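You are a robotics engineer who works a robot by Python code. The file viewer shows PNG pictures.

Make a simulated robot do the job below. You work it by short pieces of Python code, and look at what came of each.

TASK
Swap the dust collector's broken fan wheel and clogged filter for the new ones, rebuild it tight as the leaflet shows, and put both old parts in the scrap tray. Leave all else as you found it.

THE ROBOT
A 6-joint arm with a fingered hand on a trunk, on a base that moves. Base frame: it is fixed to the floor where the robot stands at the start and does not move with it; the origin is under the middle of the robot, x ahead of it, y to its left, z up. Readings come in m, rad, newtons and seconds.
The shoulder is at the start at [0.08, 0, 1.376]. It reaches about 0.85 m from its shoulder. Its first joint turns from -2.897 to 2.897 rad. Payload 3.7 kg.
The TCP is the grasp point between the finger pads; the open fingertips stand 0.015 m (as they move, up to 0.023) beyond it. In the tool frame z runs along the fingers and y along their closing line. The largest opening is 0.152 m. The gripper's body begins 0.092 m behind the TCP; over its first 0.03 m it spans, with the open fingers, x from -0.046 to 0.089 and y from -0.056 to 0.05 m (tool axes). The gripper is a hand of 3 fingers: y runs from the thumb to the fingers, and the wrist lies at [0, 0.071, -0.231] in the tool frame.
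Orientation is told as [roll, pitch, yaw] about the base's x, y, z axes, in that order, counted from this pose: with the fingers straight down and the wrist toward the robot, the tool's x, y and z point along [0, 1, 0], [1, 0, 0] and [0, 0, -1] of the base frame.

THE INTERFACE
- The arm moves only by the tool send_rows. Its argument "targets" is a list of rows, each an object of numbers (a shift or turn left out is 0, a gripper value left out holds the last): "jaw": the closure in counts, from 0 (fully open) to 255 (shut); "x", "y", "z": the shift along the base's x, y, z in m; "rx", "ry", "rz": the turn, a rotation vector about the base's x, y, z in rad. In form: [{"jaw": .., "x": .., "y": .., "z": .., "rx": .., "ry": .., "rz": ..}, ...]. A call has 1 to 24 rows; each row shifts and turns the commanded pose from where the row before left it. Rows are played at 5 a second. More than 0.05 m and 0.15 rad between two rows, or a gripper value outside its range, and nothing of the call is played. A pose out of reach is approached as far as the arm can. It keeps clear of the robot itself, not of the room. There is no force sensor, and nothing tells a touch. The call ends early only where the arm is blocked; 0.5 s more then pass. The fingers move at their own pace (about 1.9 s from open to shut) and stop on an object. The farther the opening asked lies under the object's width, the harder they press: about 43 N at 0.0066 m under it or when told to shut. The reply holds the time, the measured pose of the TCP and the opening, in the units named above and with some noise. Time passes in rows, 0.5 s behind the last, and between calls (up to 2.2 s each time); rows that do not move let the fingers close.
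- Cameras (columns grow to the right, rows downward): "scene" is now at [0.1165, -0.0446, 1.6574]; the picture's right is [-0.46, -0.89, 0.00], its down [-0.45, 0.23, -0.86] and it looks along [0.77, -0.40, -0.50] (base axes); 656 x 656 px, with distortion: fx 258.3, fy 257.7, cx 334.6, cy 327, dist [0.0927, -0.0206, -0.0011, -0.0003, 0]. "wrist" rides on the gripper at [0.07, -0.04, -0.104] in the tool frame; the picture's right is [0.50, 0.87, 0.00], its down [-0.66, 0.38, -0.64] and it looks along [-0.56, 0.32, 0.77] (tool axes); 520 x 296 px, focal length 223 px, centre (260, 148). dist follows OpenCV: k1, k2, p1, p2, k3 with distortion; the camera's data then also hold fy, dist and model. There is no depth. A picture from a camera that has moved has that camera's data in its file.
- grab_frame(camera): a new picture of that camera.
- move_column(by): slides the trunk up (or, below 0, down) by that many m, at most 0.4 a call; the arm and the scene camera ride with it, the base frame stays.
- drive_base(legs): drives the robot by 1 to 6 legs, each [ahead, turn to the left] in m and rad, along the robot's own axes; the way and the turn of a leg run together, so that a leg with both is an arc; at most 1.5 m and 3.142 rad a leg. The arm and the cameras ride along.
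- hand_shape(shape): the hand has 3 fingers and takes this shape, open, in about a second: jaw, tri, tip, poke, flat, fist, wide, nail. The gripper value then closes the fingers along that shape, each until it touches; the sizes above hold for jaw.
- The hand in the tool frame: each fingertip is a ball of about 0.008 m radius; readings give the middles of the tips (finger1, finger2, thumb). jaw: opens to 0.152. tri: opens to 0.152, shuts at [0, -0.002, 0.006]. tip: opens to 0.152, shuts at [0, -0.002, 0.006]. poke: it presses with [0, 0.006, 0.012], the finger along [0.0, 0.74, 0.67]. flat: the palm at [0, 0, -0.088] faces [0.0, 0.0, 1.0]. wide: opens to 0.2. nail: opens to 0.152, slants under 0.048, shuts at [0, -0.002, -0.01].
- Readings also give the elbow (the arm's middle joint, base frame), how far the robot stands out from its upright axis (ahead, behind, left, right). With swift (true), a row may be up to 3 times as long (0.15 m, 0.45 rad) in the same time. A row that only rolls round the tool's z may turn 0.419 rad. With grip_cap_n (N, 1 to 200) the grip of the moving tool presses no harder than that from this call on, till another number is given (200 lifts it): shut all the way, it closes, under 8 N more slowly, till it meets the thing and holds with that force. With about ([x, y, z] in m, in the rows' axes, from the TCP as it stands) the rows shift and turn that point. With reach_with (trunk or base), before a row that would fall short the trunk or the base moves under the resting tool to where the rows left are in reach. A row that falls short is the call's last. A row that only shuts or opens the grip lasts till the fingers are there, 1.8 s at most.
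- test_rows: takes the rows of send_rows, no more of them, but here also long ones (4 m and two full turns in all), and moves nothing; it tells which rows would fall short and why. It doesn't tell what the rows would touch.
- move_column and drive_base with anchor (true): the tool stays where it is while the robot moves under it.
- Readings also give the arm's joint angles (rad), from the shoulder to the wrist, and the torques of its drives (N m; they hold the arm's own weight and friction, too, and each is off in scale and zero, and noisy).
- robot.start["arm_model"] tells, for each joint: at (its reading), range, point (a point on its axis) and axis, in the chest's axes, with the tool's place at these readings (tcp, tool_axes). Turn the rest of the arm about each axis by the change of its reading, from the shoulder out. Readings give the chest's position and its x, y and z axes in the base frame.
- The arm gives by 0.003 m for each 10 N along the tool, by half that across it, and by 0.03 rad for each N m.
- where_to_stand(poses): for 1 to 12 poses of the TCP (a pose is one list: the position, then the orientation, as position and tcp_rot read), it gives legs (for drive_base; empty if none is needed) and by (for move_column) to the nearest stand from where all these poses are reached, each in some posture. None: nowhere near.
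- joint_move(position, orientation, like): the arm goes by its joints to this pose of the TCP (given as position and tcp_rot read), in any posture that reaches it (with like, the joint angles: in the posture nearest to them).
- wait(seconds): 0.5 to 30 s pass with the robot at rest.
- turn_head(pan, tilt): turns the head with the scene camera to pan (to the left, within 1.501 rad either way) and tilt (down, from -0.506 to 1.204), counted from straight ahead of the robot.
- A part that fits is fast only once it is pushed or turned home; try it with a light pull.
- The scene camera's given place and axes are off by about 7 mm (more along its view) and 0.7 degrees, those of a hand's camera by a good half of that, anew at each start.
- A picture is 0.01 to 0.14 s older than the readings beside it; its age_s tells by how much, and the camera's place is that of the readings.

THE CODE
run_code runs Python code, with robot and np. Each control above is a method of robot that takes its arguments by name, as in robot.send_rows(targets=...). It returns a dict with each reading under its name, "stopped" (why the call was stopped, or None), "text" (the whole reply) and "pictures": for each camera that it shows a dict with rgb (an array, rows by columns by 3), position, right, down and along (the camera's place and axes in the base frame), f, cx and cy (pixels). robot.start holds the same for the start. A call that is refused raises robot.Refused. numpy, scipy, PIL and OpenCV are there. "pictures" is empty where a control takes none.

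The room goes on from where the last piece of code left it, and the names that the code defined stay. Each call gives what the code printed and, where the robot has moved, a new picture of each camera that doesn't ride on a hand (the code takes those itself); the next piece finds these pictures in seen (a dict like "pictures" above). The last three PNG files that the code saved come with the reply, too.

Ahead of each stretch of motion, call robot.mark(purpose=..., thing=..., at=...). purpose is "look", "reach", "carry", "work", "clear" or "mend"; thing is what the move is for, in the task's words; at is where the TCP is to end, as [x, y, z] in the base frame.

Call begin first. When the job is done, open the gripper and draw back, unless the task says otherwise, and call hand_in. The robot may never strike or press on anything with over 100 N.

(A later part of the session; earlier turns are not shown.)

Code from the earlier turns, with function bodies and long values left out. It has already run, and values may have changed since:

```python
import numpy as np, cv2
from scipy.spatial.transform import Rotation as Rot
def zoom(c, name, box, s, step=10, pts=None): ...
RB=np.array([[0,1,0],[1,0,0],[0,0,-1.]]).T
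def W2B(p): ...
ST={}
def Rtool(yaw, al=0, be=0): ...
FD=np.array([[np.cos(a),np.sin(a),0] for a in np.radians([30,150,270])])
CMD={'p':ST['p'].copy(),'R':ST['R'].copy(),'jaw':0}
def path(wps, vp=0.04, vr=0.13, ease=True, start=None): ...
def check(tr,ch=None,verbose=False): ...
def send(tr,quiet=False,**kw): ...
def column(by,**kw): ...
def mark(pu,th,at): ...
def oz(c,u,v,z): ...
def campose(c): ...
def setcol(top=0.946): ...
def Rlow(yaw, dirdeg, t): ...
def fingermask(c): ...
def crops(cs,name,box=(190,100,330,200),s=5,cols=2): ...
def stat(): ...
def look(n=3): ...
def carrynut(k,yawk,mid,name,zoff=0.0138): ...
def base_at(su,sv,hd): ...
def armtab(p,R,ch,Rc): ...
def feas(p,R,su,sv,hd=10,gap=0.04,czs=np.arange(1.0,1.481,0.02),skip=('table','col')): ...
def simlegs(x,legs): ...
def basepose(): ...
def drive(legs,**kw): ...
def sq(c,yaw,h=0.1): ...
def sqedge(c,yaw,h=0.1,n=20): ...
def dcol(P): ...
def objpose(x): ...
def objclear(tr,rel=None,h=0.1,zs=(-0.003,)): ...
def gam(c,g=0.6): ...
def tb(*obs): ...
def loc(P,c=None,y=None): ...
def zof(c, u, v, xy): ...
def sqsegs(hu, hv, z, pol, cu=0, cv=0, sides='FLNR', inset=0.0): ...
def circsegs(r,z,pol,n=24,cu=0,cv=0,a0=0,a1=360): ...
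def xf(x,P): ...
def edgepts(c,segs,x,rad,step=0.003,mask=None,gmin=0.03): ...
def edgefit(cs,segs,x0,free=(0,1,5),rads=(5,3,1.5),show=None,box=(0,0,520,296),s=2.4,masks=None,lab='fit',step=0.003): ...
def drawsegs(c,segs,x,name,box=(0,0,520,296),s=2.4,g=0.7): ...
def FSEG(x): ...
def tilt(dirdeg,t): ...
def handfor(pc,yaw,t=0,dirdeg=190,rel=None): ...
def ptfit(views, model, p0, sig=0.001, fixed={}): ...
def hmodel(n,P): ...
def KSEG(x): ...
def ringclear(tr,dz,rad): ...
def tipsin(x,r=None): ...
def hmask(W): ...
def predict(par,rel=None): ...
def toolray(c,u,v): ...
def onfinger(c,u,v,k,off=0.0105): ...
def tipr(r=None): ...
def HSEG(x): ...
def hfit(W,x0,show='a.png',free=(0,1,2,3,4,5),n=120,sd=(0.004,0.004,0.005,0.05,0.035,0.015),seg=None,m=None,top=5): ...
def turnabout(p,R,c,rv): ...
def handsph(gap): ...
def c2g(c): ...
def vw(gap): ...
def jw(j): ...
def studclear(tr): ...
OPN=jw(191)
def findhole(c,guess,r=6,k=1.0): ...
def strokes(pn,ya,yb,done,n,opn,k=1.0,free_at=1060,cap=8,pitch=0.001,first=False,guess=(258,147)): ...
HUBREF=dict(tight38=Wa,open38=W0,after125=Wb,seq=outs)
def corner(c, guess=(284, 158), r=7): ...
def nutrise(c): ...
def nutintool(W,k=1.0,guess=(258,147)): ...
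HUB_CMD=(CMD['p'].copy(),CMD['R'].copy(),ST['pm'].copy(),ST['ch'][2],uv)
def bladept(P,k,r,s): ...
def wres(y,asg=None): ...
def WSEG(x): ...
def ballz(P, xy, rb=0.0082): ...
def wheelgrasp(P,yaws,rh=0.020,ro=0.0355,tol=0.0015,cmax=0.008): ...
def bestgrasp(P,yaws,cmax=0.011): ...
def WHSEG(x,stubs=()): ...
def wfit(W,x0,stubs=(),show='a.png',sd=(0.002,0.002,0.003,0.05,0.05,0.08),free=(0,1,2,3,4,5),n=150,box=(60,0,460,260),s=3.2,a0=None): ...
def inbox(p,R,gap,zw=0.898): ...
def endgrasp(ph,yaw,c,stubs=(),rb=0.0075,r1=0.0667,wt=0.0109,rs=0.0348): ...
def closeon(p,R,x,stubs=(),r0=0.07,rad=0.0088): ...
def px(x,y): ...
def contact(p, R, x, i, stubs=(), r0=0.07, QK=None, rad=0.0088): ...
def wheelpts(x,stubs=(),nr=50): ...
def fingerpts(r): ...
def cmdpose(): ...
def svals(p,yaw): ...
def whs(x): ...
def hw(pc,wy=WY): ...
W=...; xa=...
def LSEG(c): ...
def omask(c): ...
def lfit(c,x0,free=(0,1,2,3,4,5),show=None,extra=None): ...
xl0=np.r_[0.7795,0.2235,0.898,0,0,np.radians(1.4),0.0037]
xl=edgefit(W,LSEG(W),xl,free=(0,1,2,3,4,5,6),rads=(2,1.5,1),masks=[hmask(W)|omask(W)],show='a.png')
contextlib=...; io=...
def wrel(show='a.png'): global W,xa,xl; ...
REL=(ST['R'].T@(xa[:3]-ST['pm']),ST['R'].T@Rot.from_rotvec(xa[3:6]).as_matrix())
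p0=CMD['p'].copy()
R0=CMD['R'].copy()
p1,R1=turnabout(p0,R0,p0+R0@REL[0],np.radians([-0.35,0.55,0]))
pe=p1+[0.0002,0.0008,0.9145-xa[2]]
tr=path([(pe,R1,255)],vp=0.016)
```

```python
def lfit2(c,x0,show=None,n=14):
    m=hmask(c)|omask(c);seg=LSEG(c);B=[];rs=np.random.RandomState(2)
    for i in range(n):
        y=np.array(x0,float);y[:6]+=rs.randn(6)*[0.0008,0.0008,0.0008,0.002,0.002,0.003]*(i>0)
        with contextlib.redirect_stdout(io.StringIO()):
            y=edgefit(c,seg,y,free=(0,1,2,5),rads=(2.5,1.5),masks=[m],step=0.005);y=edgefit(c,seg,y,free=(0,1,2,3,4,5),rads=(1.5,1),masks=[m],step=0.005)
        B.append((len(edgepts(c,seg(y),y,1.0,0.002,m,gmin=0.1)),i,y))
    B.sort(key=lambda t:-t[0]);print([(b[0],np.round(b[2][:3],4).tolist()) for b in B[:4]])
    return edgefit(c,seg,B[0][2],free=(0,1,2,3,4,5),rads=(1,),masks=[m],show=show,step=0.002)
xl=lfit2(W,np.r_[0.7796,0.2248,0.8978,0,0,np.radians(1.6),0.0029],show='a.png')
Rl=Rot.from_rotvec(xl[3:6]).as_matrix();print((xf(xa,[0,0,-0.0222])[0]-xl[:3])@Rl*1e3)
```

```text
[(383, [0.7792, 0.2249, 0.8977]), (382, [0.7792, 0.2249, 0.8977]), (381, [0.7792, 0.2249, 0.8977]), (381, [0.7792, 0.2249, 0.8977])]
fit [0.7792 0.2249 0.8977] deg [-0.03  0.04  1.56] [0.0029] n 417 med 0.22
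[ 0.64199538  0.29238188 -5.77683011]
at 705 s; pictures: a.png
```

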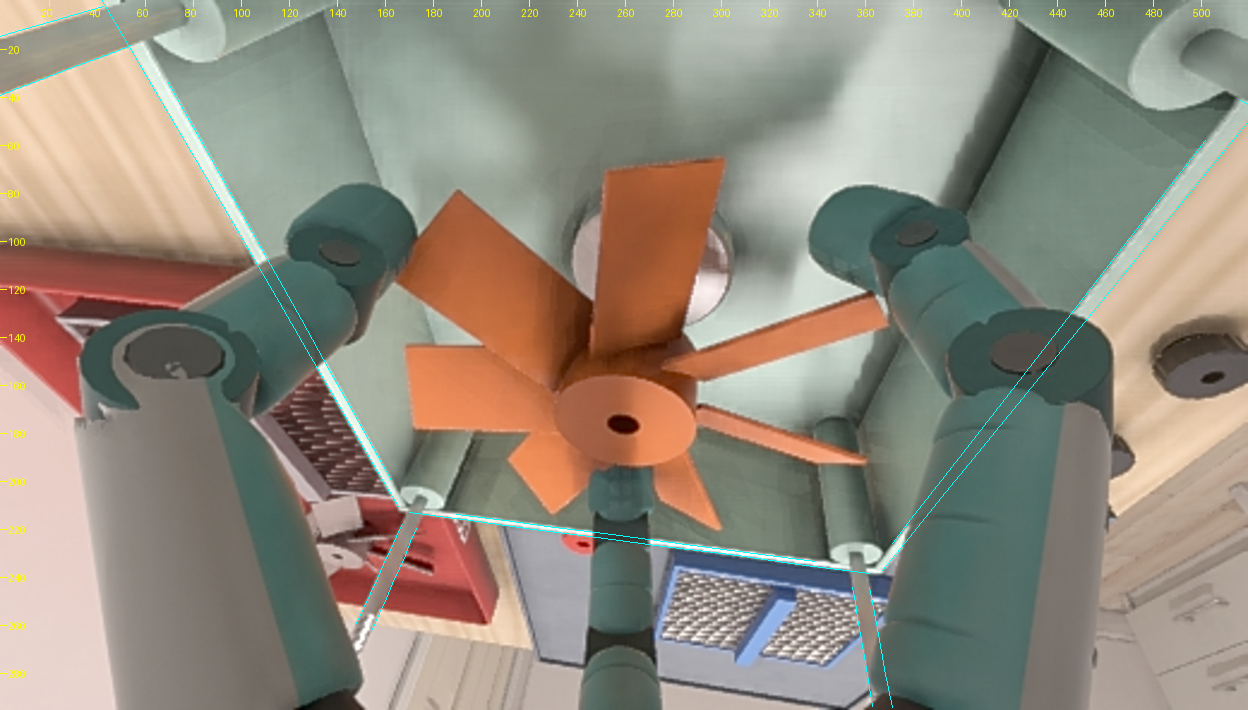

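```python
def wrel(show='a.png'):
    global W,xa,xl
    W=look();xl=lfit2(W,np.r_[0.7794,0.2249,0.8977,0,0,np.radians(1.56),0.0029]);xa=wfit(W,predict([0.0188,0.0112]),n=120,sd=(0.0015,0.0015,0.003,0.04,0.04,0.03),box=(0,0,520,296),s=2.4,show=show);whs(xa)
    Rl=Rot.from_rotvec(xl[3:6]).as_matrix();top=(xa[:3]-xl[:3])@Rl;bot=(xf(xa,[0,0,-0.0222])[0]-xl[:3])@Rl
    print('top rel',np.round(top*1e3,2),'bottom rel',np.round(bot*1e3,2));return top,bot
p0=CMD['p']+[-0.0006,-0.0001,0];R1=CMD['R'].copy()
send([(p0-[0,0,z],R1,255) for z in (0.002,0.005,0.008,0.011,0.013)],grip_cap_n=2);print(tipr());top,bot=wrel()
```

```text
t 706.3 p [0.7817 0.2107 0.8919] err mm [-0.6 -0.1  0.4] fk-cam [-0.6 -0.4 -1.2] deg [ 0.  -0.2 -0.1] gap 0.0979 tq [-1.53, 8.19, -1.46, 6.82, 0.06, 0.78, 0.08]
[[0.0598, 0.0067], [0.0482, 0.0063], [0.0638, 0.0059]]
[(322, [0.7791, 0.2249, 0.8977]), (321, [0.779, 0.2249, 0.8977]), (320, [0.7791, 0.2249, 0.8978]), (319, [0.779, 0.2246, 0.8978])]
fit [0.7791 0.2249 0.8978] deg [-0.1  -0.19  1.43] [0.0029] n 341 med 0.24
wheel [0.7792 0.2234 0.9038] deg [-0.83  1.28  8.75] [0.0188 0.0112] n 233 med 0.24
  axis [0.021 0.016 1.   ] yaw 8.7
tips r [0.0629 0.0362 0.073 ] ang [  8.5 -24.5   7.4] z [-0.0299 -0.0133 -0.0122] off [ 0.0026 -0.0127 -0.0119]
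top rel [ 0.07 -1.58  6.  ] bottom rel [ -0.48  -1.89 -16.19]
at 706 s; pictures: scene, a.png
```

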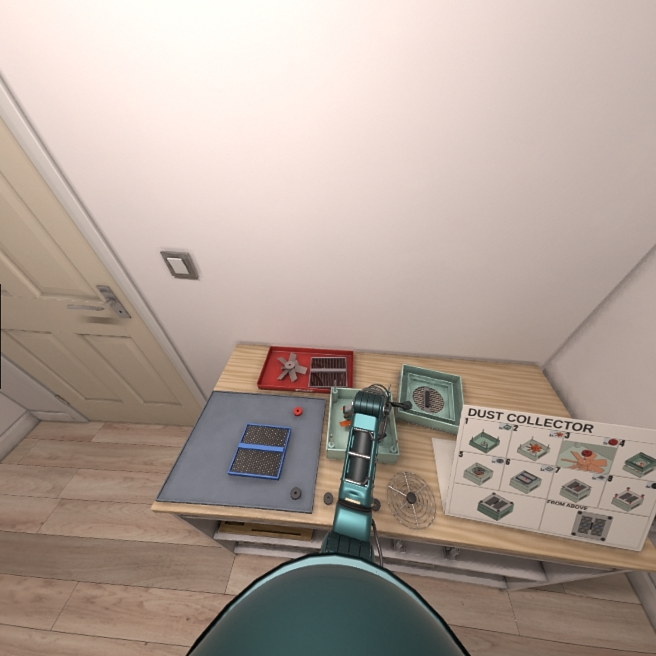

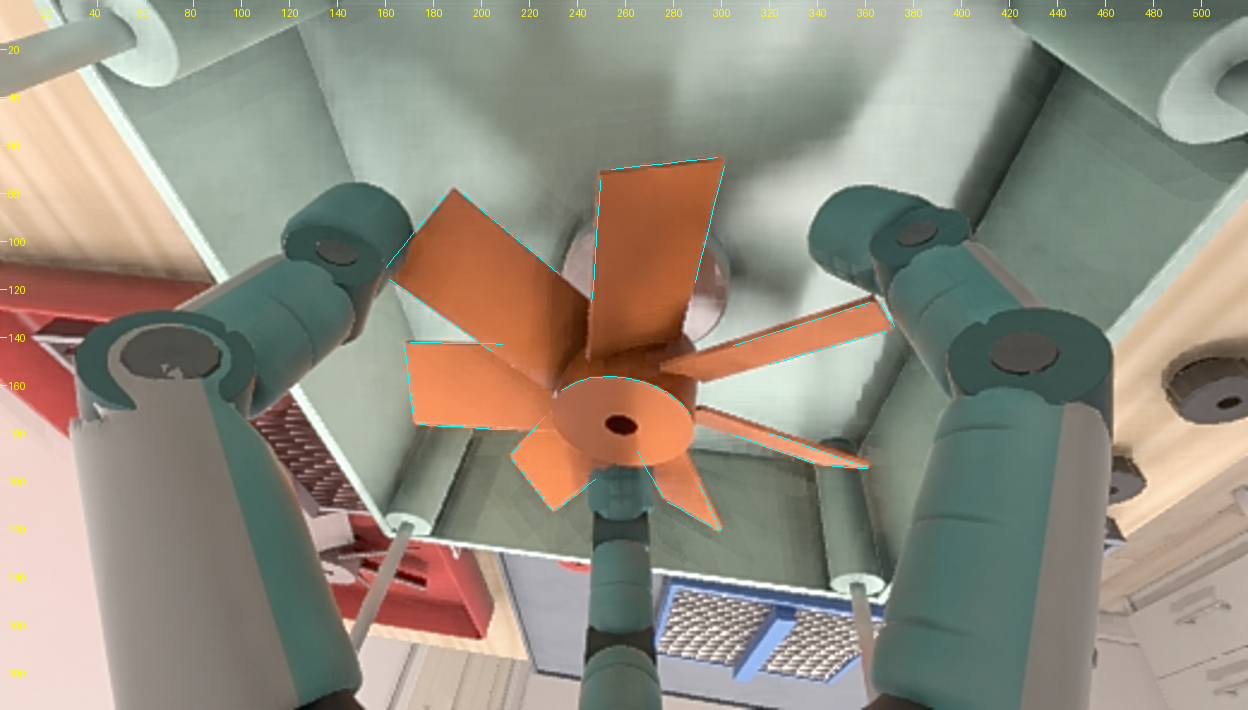

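```python
p0=CMD['p'].copy()
send([(p0-[0,0,z],R1,255) for z in (0.003,0.007,0.011,0.014)],grip_cap_n=2);print(tipr());top,bot=wrel()
```

```text
t 707.4 p [0.7814 0.2107 0.8777] err mm [-0.9 -0.2  0.2] fk-cam [-0.1 -0.9 -1.8] deg [ 0.  -0.3 -0.1] gap 0.0979 tq [-1.26, 8.4, -1.61, 7.01, -0.17, 0.9, 0.12]
[[0.0598, 0.0067], [0.0482, 0.0063], [0.0638, 0.0059]]
[(318, [0.7805, 0.2279, 0.8963]), (313, [0.7784, 0.2235, 0.8979]), (313, [0.7784, 0.2235, 0.8979]), (313, [0.7784, 0.2235, 0.8979])]
fit [0.7805 0.228  0.8963] deg [ 0.14 -0.17  1.65] [0.0029] n 340 med 0.22
wheel [0.7786 0.2231 0.8895] deg [-0.54  0.78  8.76] [0.0188 0.0112] n 231 med 0.22
  axis [0.013 0.01  1.   ] yaw 8.8
tips r [0.0627 0.0363 0.0731] ang [  8.5 -24.8   7.6] z [-0.0292 -0.0134 -0.0123] off [ 0.0029 -0.0124 -0.0118]
top rel [-2.12 -4.81 -6.85] bottom rel [ -2.48  -5.08 -29.05]
at 707 s; pictures: scene, a.png
```

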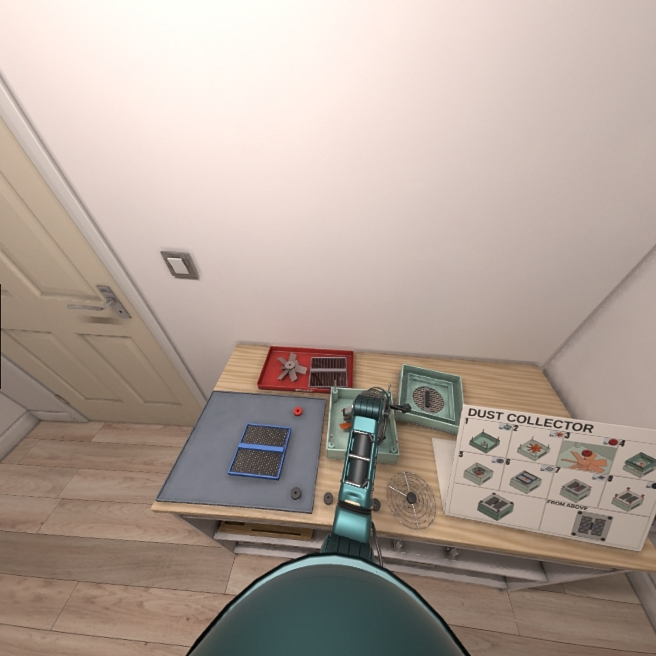

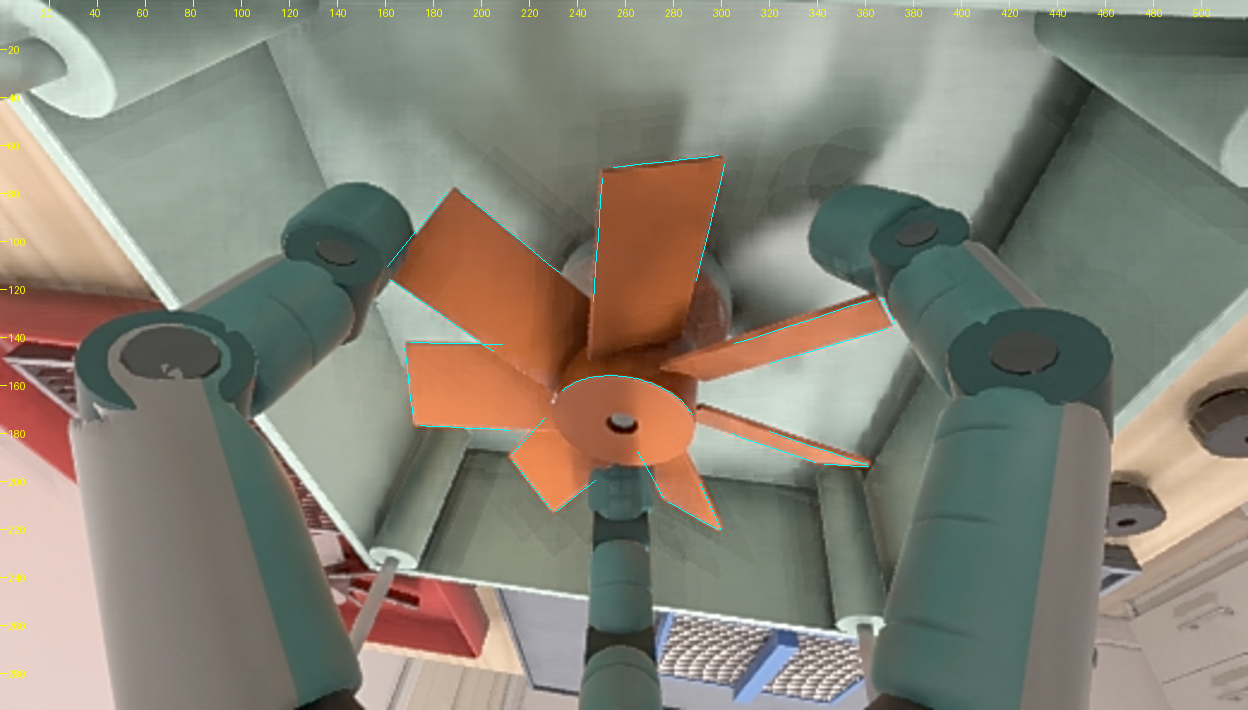

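```python
p0=CMD['p'].copy();J=vw(0.138)
send([(p0-[0,0,z],R1,255) for z in (0.004,0.008,0.0105)],grip_cap_n=2,quiet=True)
mark('clear','new fan wheel',CMD['p']+[0,0,0.07])
send([(CMD['p'].copy(),R1,J)],grip_cap_n=8);W=look();print(tipr())
xa=wfit(W,np.r_[0.7788,0.2235,0.877,0,0,np.radians(8.7),0.0188,0.0112],n=200,free=(0,1,2,5),sd=(0.001,0.001,0.001,0,0,0.25),box=(0,0,520,296),s=2.4);whs(xa)
Q,K=wheelpts(xa);m=[]
for z in np.arange(0,0.04,0.002):
    m.append([np.linalg.norm((((fingerpts(r[0])[:,:1]*d+fingerpts(r[0])[:,1:]*[0,0,1])@ST['R'].T+ST['pm']+[0,0,z]))[:,None]-Q[None],axis=2).min()-0.008 for d,r in zip(FD,tipr())])
print(np.round(np.min(m,0),4))
```

```text
t 709.5 p [0.7818 0.2105 0.8666] err mm [-0.5 -0.3 -0.4] fk-cam [ 0.5  0.  -0.4] deg [ 0.1 -0.3 -0.1] gap 0.1379 tq [-1.06, 8.56, -1.55, 6.83, -0.2, 0.75, 0.07]
[[0.077, 0.0065], [0.0776, 0.0061], [0.0768, 0.0054]]
wheel [0.779  0.2238 0.8762] deg [0.   0.   8.95] [0.0188 0.0112] n 252 med 0.25
  axis [0. 0. 1.] yaw 8.9
tips r [0.0806 0.0645 0.0863] ang [  6.5 -22.3   7.6] z [-0.0287 -0.0089 -0.009 ] off [ 0.0028 -0.0133 -0.0096]
[0.0058 0.0089 0.0107]
at 710 s; pictures: scene, a.png
```

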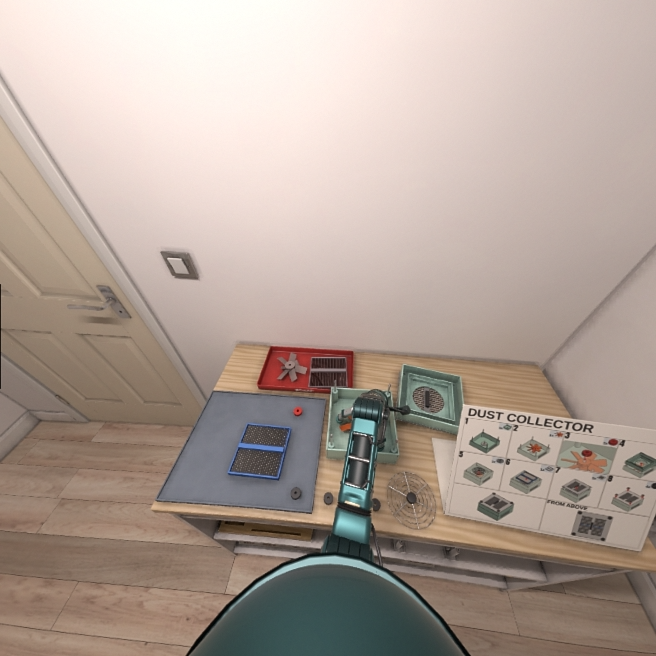

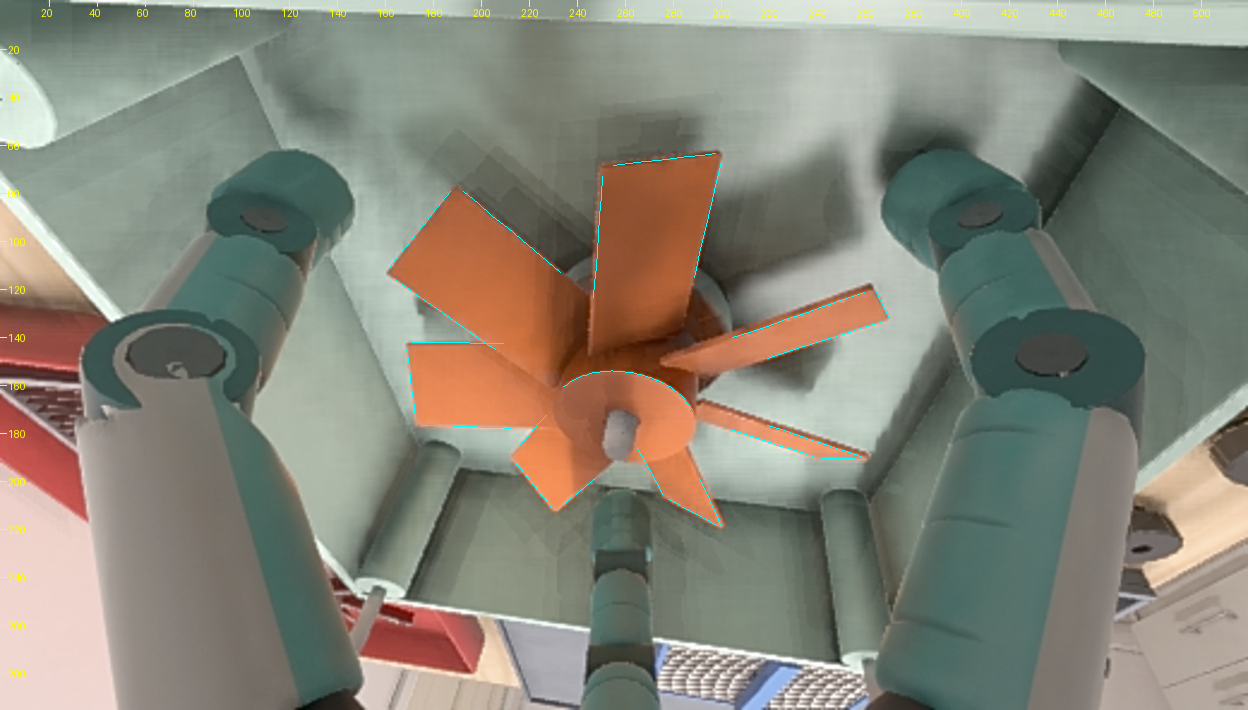

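```python
CC=[0.7791,0.2245];CY=np.radians(1.55);setcol(0.898)
column(1.45-ST['ch'][2])
R=Rtool(163);print(HUB_CMD,OPN)
mark('reach','hub nut',[0.806,0.432,0.853])
tr=path([([0.785,0.245,0.945],Rlow(157,204,5),165),([0.795,0.34,0.938],Rtool(161),OPN),([0.807,0.42,0.905],R,OPN),([0.809,0.43,0.882],R,OPN)],vp=[0.025,0.04,0.035,0.02])
bad=check(tr);print(min(inbox(p,Rh,c2g(j)) for p,Rh,j in tr))
if not bad:
    send(tr,grip_cap_n=8);W=look();print(tipr());zoom(gam(W),'a.png',(160,40,360,200),6,10)
```

```text
t 710.9 p [0.7822 0.2107 0.9378] err mm [-0.1 -0.1 -1.3] fk-cam [-1.1  0.8 -0. ] deg [ 0.  -0.2 -0.2] gap 0.138 tq [-1.26, 8.97, -1.67, 6.99, -0.22, 0.66, 0.0]
(array([0.81      , 0.43      , 0.85336027]), array([[-0.2923717 , -0.95630476,  0.        ],
       [-0.95630476,  0.2923717 ,  0.        ],
       [-0.        ,  0.        , -1.        ]]), array([0.80734127, 0.43076714, 0.85254086]), np.float64(1.4495), (np.float64(261.25), np.float64(149.0))) 206.36
rows 9 bad [] d 0.458..0.556 maxdq 0.13 {'armleaf': (0.203, 0), 'handleaf': (0.108, 0), 'wall': (0.224, 8), 'table': (0.033, 8), 'col': (0.018, 0), 'armcol': (0.182, 8), 'tN': (0.038, 8), 'tF': (0.21, 8), 'tR': (0.095, 2), 'tL': (0.141, 8), 'hous': (0.101, 0)}
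0.01427476654013703
t 713.2 p [0.8106 0.4309 0.8824] err mm [1.6 0.9 0.4] fk-cam [-0.2  0.7  0.4] deg [-0.2  0.2 -0.2] gap 0.037 tq [-1.06, 11.64, -1.63, 6.75, -0.51, 0.54, 0.03]
[[0.0262, 0.0065], [0.0275, 0.0062], [0.0274, 0.0063]]
at 713 s; pictures: scene, a.png
```

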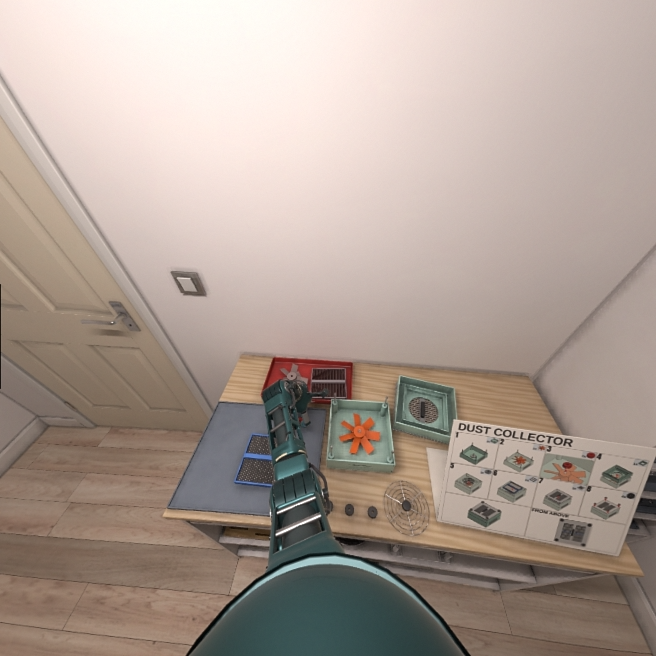

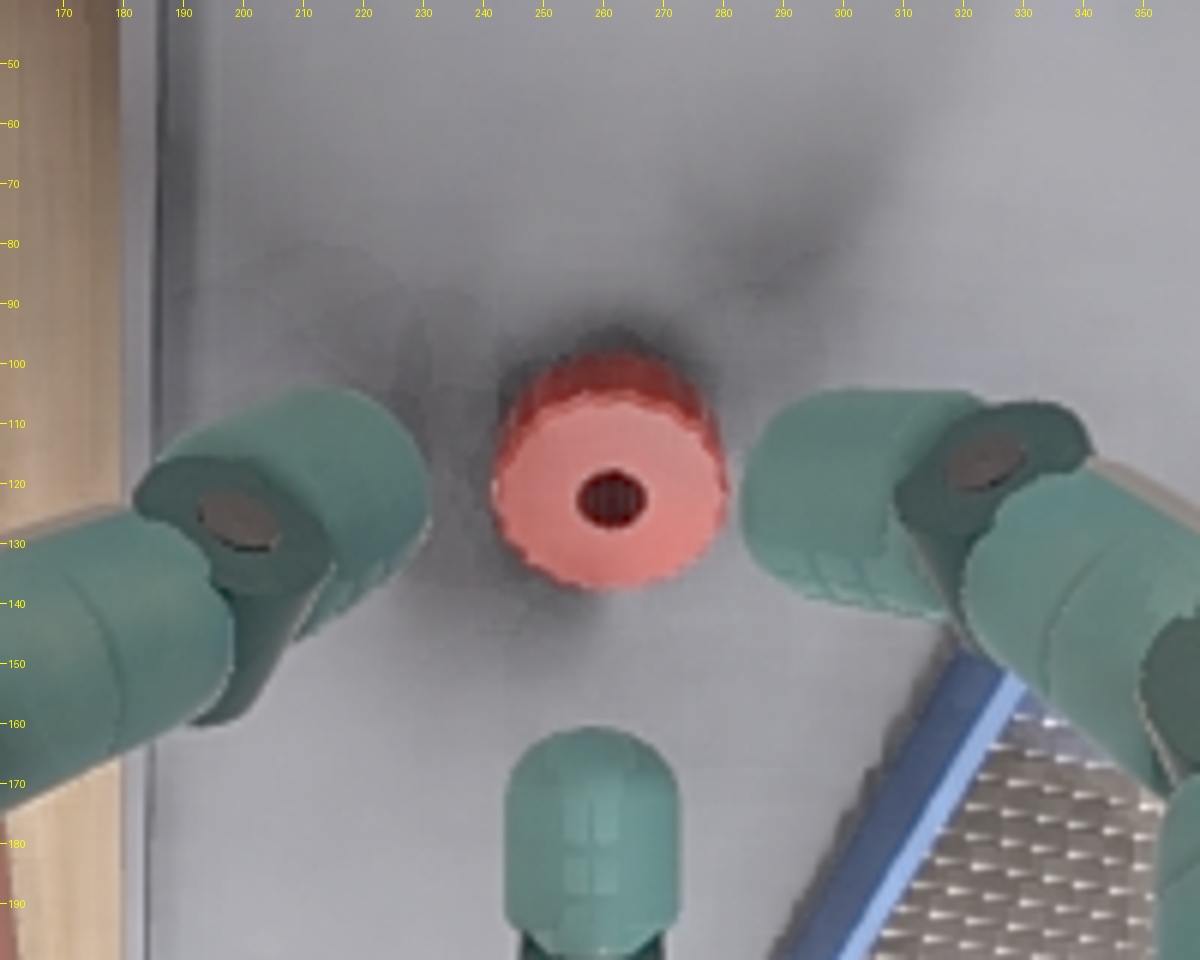

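```python
uv=findhole(W,(261.4,122.7),3,1.15);P=oz(W,*uv,0.853);print(uv,P)
pt=np.r_[P[:2],0.8537];pc=pt-(ST['pm']-CMD['p'])*[0.5,0.5,0]
tr=path([(pc+[0,0,0.012],R,OPN),(pc,R,OPN)],vp=0.012)
if not check(tr):
    send(tr,grip_cap_n=8);W=look();uv=findhole(W,(259,149),6,1.33);print(uv,oz(W,*uv,0.853)-ST['pm'])
    e=(oz(W,*uv,0.853)-ST['pm'])*[1,1,0]
    pc=CMD['p']+(e if np.linalg.norm(e)>0.001 else 0)
    send([(pc,R,OPN)]*(np.linalg.norm(e)>0.001).astype(int)+[(pc,R,255)],grip_cap_n=8)
    W=look();print(tipr());nutintool(W,1.33,(259,149));zoom(gam(W),'a.png',(160,60,360,220),6,10)
```

```text
(np.float64(261.4), np.float64(122.7)) [0.80799243 0.43057102 0.853     ]
rows 4 bad [] d 0.559..0.573 maxdq 0.05 {'armleaf': (0.356, 0), 'handleaf': (0.33, 2), 'wall': (0.225, 0), 'table': (0.004, 3), 'col': (0.047, 3), 'armcol': (0.167, 3), 'tN': (0.027, 3), 'tF': (0.205, 3), 'tR': (0.125, 3), 'tL': (0.134, 3), 'hous': (0.238, 3)}
t 714.3 p [0.8076 0.4306 0.8543] err mm [0.4 0.5 0.6] fk-cam [-1.   0.6  2.3] deg [-0.1  0.2 -0.2] gap 0.0367 tq [-0.25, 11.24, -1.77, 5.33, -0.6, 0.35, -0.03]
(np.float64(256.75), np.float64(147.5)) [ 0.00064095  0.00027843 -0.00128559]
t 715.0 p [0.8073 0.4296 0.8546] err mm [ 0.1 -0.5  0.9] fk-cam [0.8 0.6 0.2] deg [-0.3  0.  -0.2] gap 0.0202 tq [-1.36, 9.54, -1.59, 5.01, -0.22, 0.13, -0.03]
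[[0.0194, 0.0073], [0.0219, 0.0075], [0.0182, 0.007]]
hole (np.float64(259.75), np.float64(149.0)) nut top in tool [-0.0012  0.0021  0.0021] tips centre [-0.0014  0.0016]
at 715 s; pictures: scene, a.png
```

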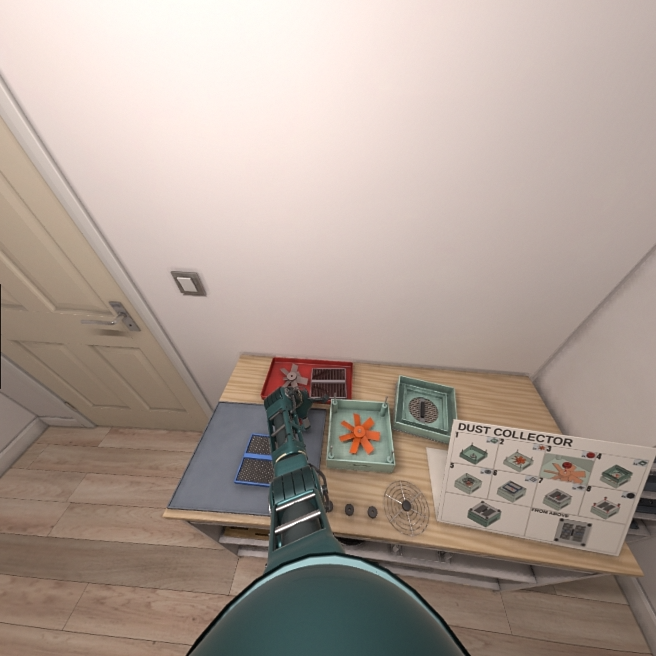

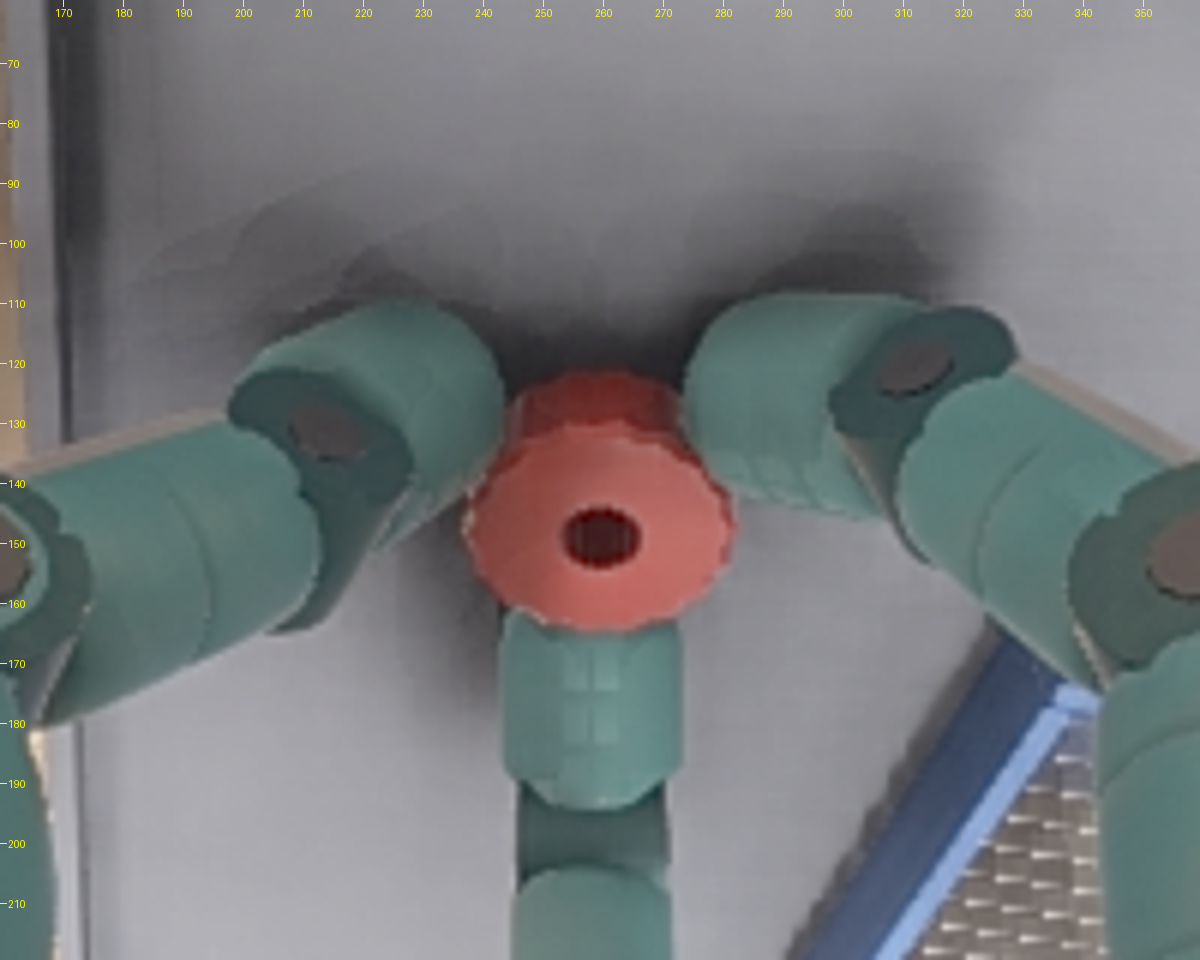

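```python
NT=np.array([-0.0012,0.0021,0.0021])
pt=np.r_[0.7791,0.2242,0.920]-(R@NT)*[1,1,0]
mark('carry','hub nut',pt-[0,0,0.022])
p0=CMD['p'].copy()
tr=path([(p0+[-0.002,-0.004,0.04],R,255),([0.796,0.385,0.935],R,255),([0.783,0.28,0.943],R,255),(pt+[0,0.006,0.013],R,255),(pt,R,255)],vp=[0.022,0.035,0.04,0.03,0.014])
bad=check(tr);m=min(inbox(p,Rh,0.024) for p,Rh,j in tr);print(m)
if not bad and m>0.01:
    send(tr,grip_cap_n=8);W=look();print(tipr());NT=nutintool(W,1.33,(259,149));zoom(gam(W),'a.png',(160,50,360,210),6,10)
    xa=wfit(W,xa,n=40,free=(0,1,2,5),sd=(0.001,0.001,0.001,0,0,0.03),show=None)
```

```text
rows 10 bad [] d 0.470..0.566 maxdq 0.17 {'armleaf': (0.205, 9), 'handleaf': (0.127, 9), 'wall': (0.24, 0), 'table': (0.015, 0), 'col': (0.008, 9), 'armcol': (0.173, 0), 'tN': (0.045, 0), 'tF': (0.22, 0), 'tR': (0.104, 9), 'tL': (0.144, 0), 'hous': (0.108, 9)}
0.02401506751058711
t 717.5 p [0.7812 0.2201 0.9191] err mm [ 0.4 -2.3 -0.9] fk-cam [0.1 0.5 0.8] deg [-0.3  0.2 -0.3] gap 0.0222 tq [-1.23, 8.9, -1.67, 6.95, -0.35, 0.72, 0.02]
[[0.0183, 0.0061], [0.0203, 0.0057], [0.0184, 0.0061]]
hole (np.float64(259.75), np.float64(150.0)) nut top in tool [-0.0005  0.0017  0.0002] tips centre [-0.0012  0.0006]
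wheel [0.7804 0.2244 0.8772] deg [0.   0.   9.05] [0.0188 0.0112] n 180 med 0.25
  axis [0. 0. 1.] yaw 9.0
at 718 s; pictures: scene, a.png
```

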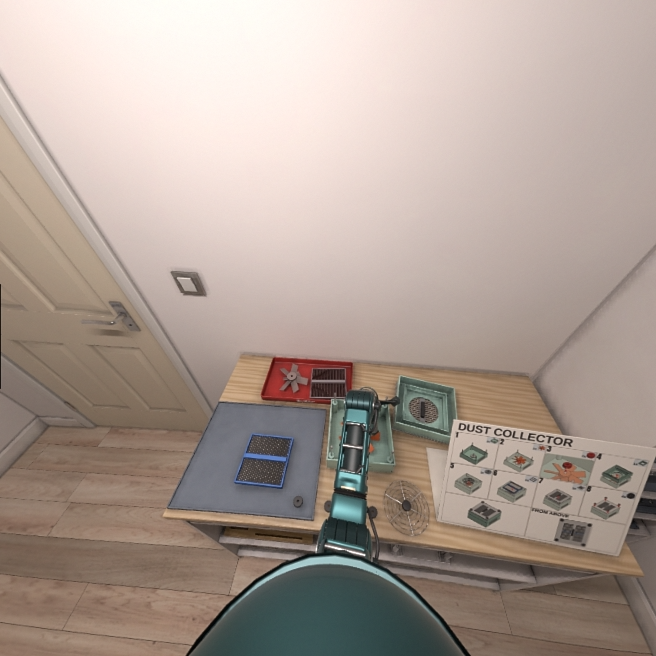

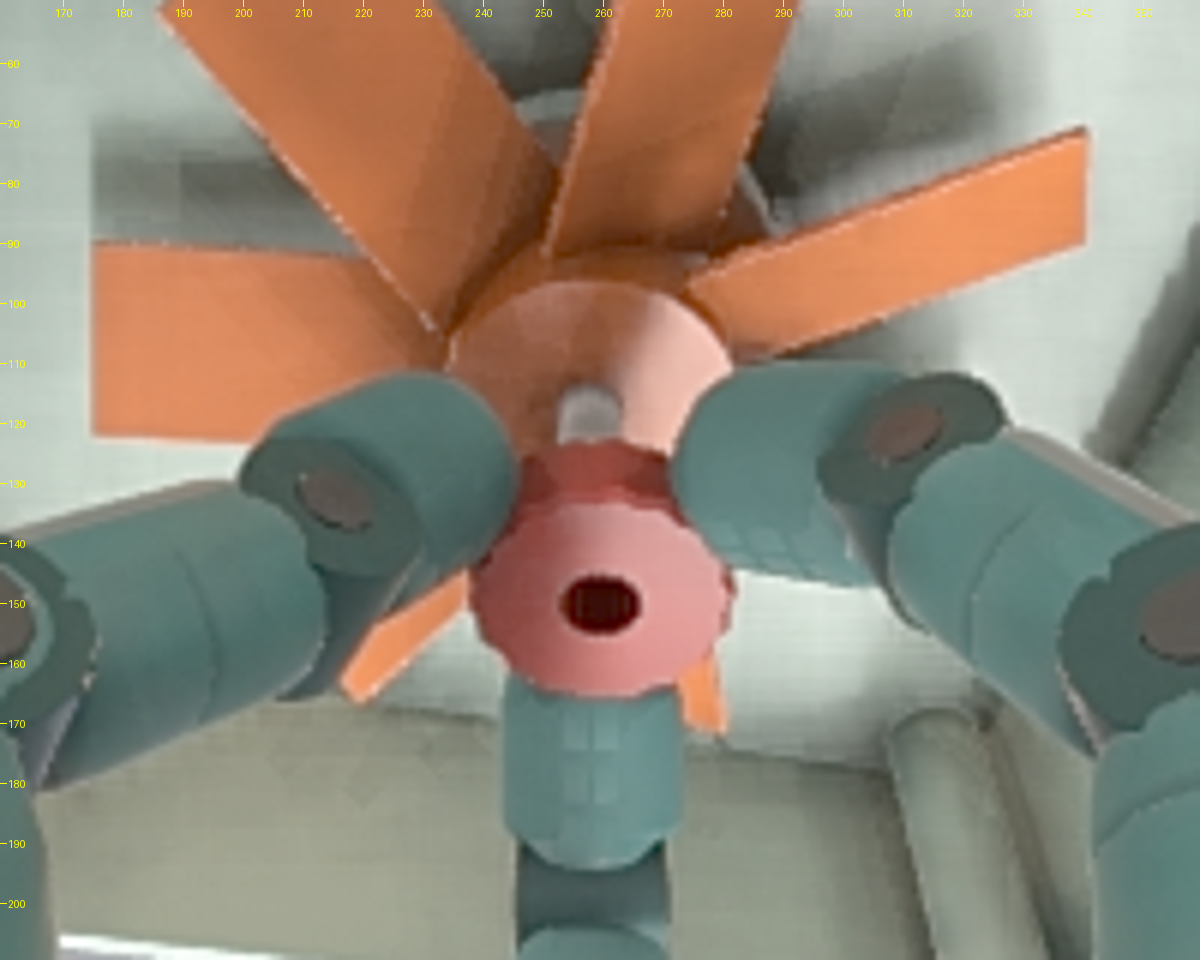

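```python
def nutrel(show=True):
    global W,NT,xa
    W=look();NT=nutintool(W,1.33,(259,149));xa=wfit(W,xa,n=40,free=(0,1,2,5),sd=(0.001,0.001,0.001,0,0,0.05),show=None)
    Pn=ST['pm']+ST['R']@NT;print(tipr(),'nut top - hub top',np.round((Pn-xa[:3])*1e3,2))
    if show: zoom(gam(W),'a.png',(160,50,360,210),6,10)
    return Pn-xa[:3]
e=xa[:3]+[0,0.0003,0]-(ST['pm']+ST['R']@NT);print(e)
pc=CMD['p']+[e[0],e[1]-0.0007,0.9048-ST['pm'][2]]
send([(pc+[0,-0.001,0.009],R,255),(pc+[0,0,0.003],R,255),(pc,R,255)],grip_cap_n=8);e=nutrel()
```

```text
[ 0.00059087  0.00360616 -0.04170212]
t 718.5 p [0.7817 0.2243 0.9052] err mm [ 0.3 -1.1 -0.5] fk-cam [0.4 0.4 1.9] deg [-0.2  0.1 -0.2] gap 0.0222 tq [-1.66, 9.15, -1.68, 6.73, -0.36, 0.72, 0.05]
hole (np.float64(259.5), np.float64(150.5)) nut top in tool [-0.0006  0.0015 -0.0002] tips centre [-0.0012  0.0006]
wheel [0.7799 0.2243 0.8771] deg [0.   0.   9.23] [0.0188 0.0112] n 165 med 0.26
  axis [0. 0. 1.] yaw 9.2
[[0.0183, 0.0061], [0.0203, 0.0057], [0.0184, 0.0061]] nut top - hub top [ 0.5   1.02 28.36]
at 719 s; pictures: scene, a.png
```

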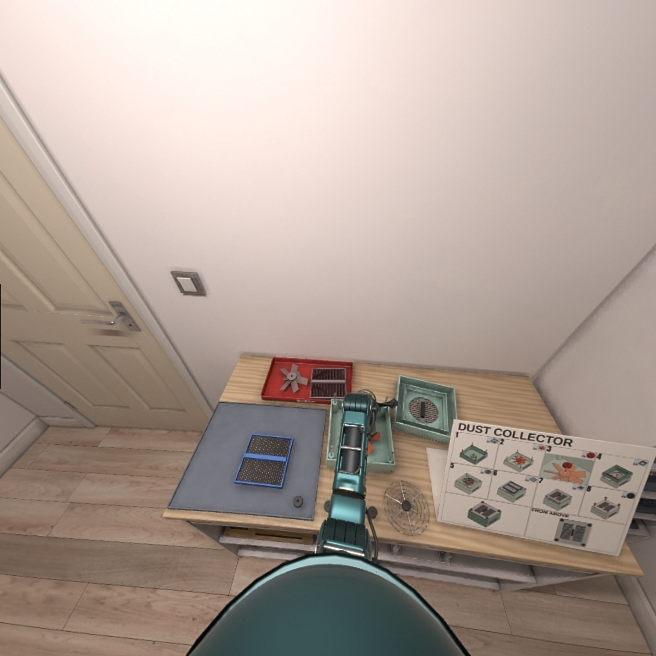

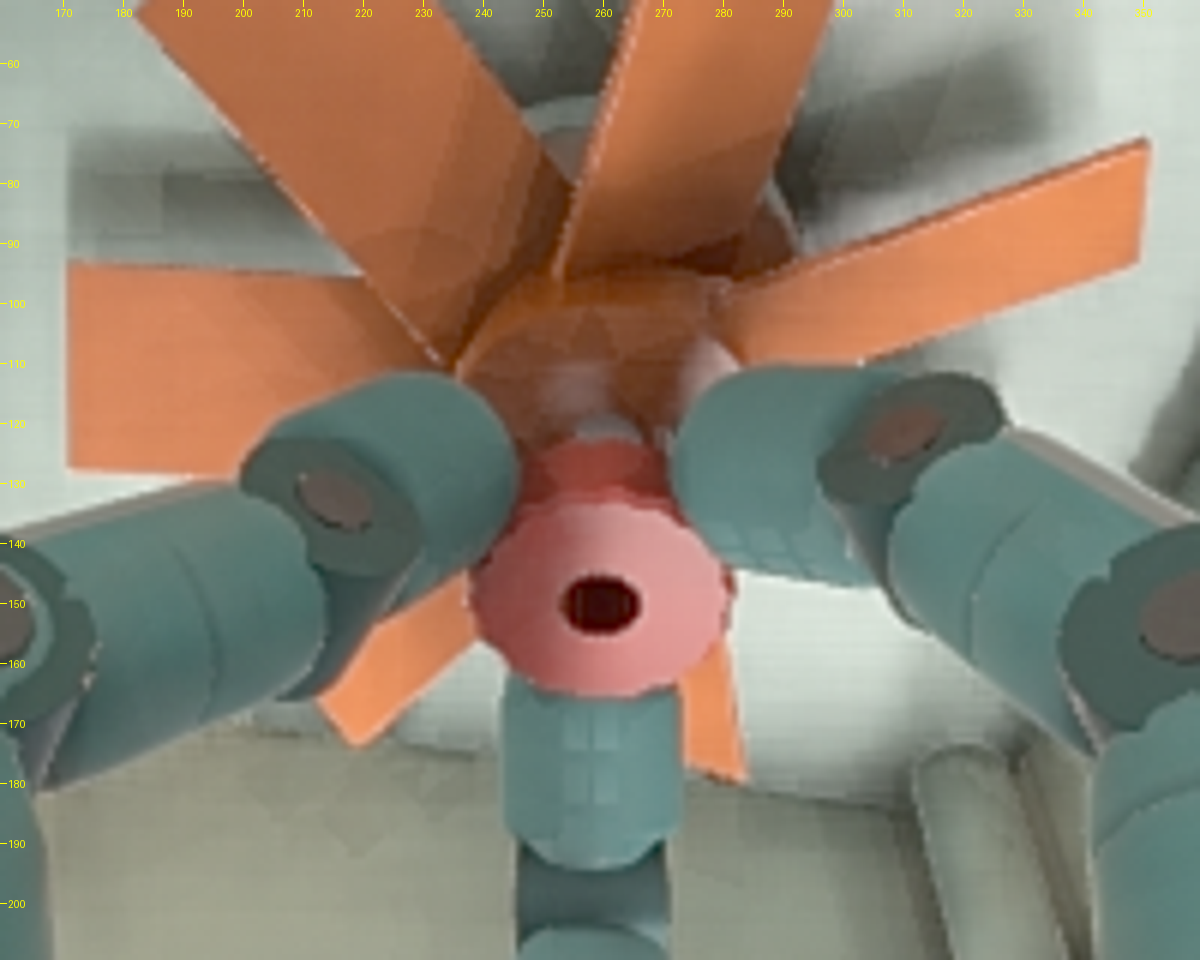

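```python
pc=CMD['p']+[-0.0005,-0.0006,0]
send([(pc-[0,0,z],R,255) for z in (0.002,0.005,0.008,0.0108)],grip_cap_n=8);e=nutrel()
crops([HUBREF['seq2'][-3],HUBREF['seq2'][-2],HUBREF['seq2'][-1],W],'b.png',box=(220,110,300,180),s=7)
```

```text
t 719.6 p [0.7808 0.2243 0.9002] err mm [-0.1 -0.5  5.3] fk-cam [-0.3  0.2  0.3] deg [-0.3 -0.2 -0.2] gap 0.0228 tq [-1.43, 5.88, -1.58, 2.98, -0.21, 0.51, 0.05]
hole (np.float64(259.0), np.float64(153.25)) nut top in tool [-0.0007  0.0012 -0.003 ] tips centre [-0.001   0.0007]
wheel [0.7795 0.2242 0.8766] deg [0.   0.   9.23] [0.0188 0.0112] n 161 med 0.26
  axis [0. 0. 1.] yaw 9.2
[[0.0186, 0.0054], [0.0203, 0.0057], [0.0184, 0.0061]] nut top - hub top [ 0.34  1.1  26.53]
at 720 s; pictures: scene, a.png, b.png
```

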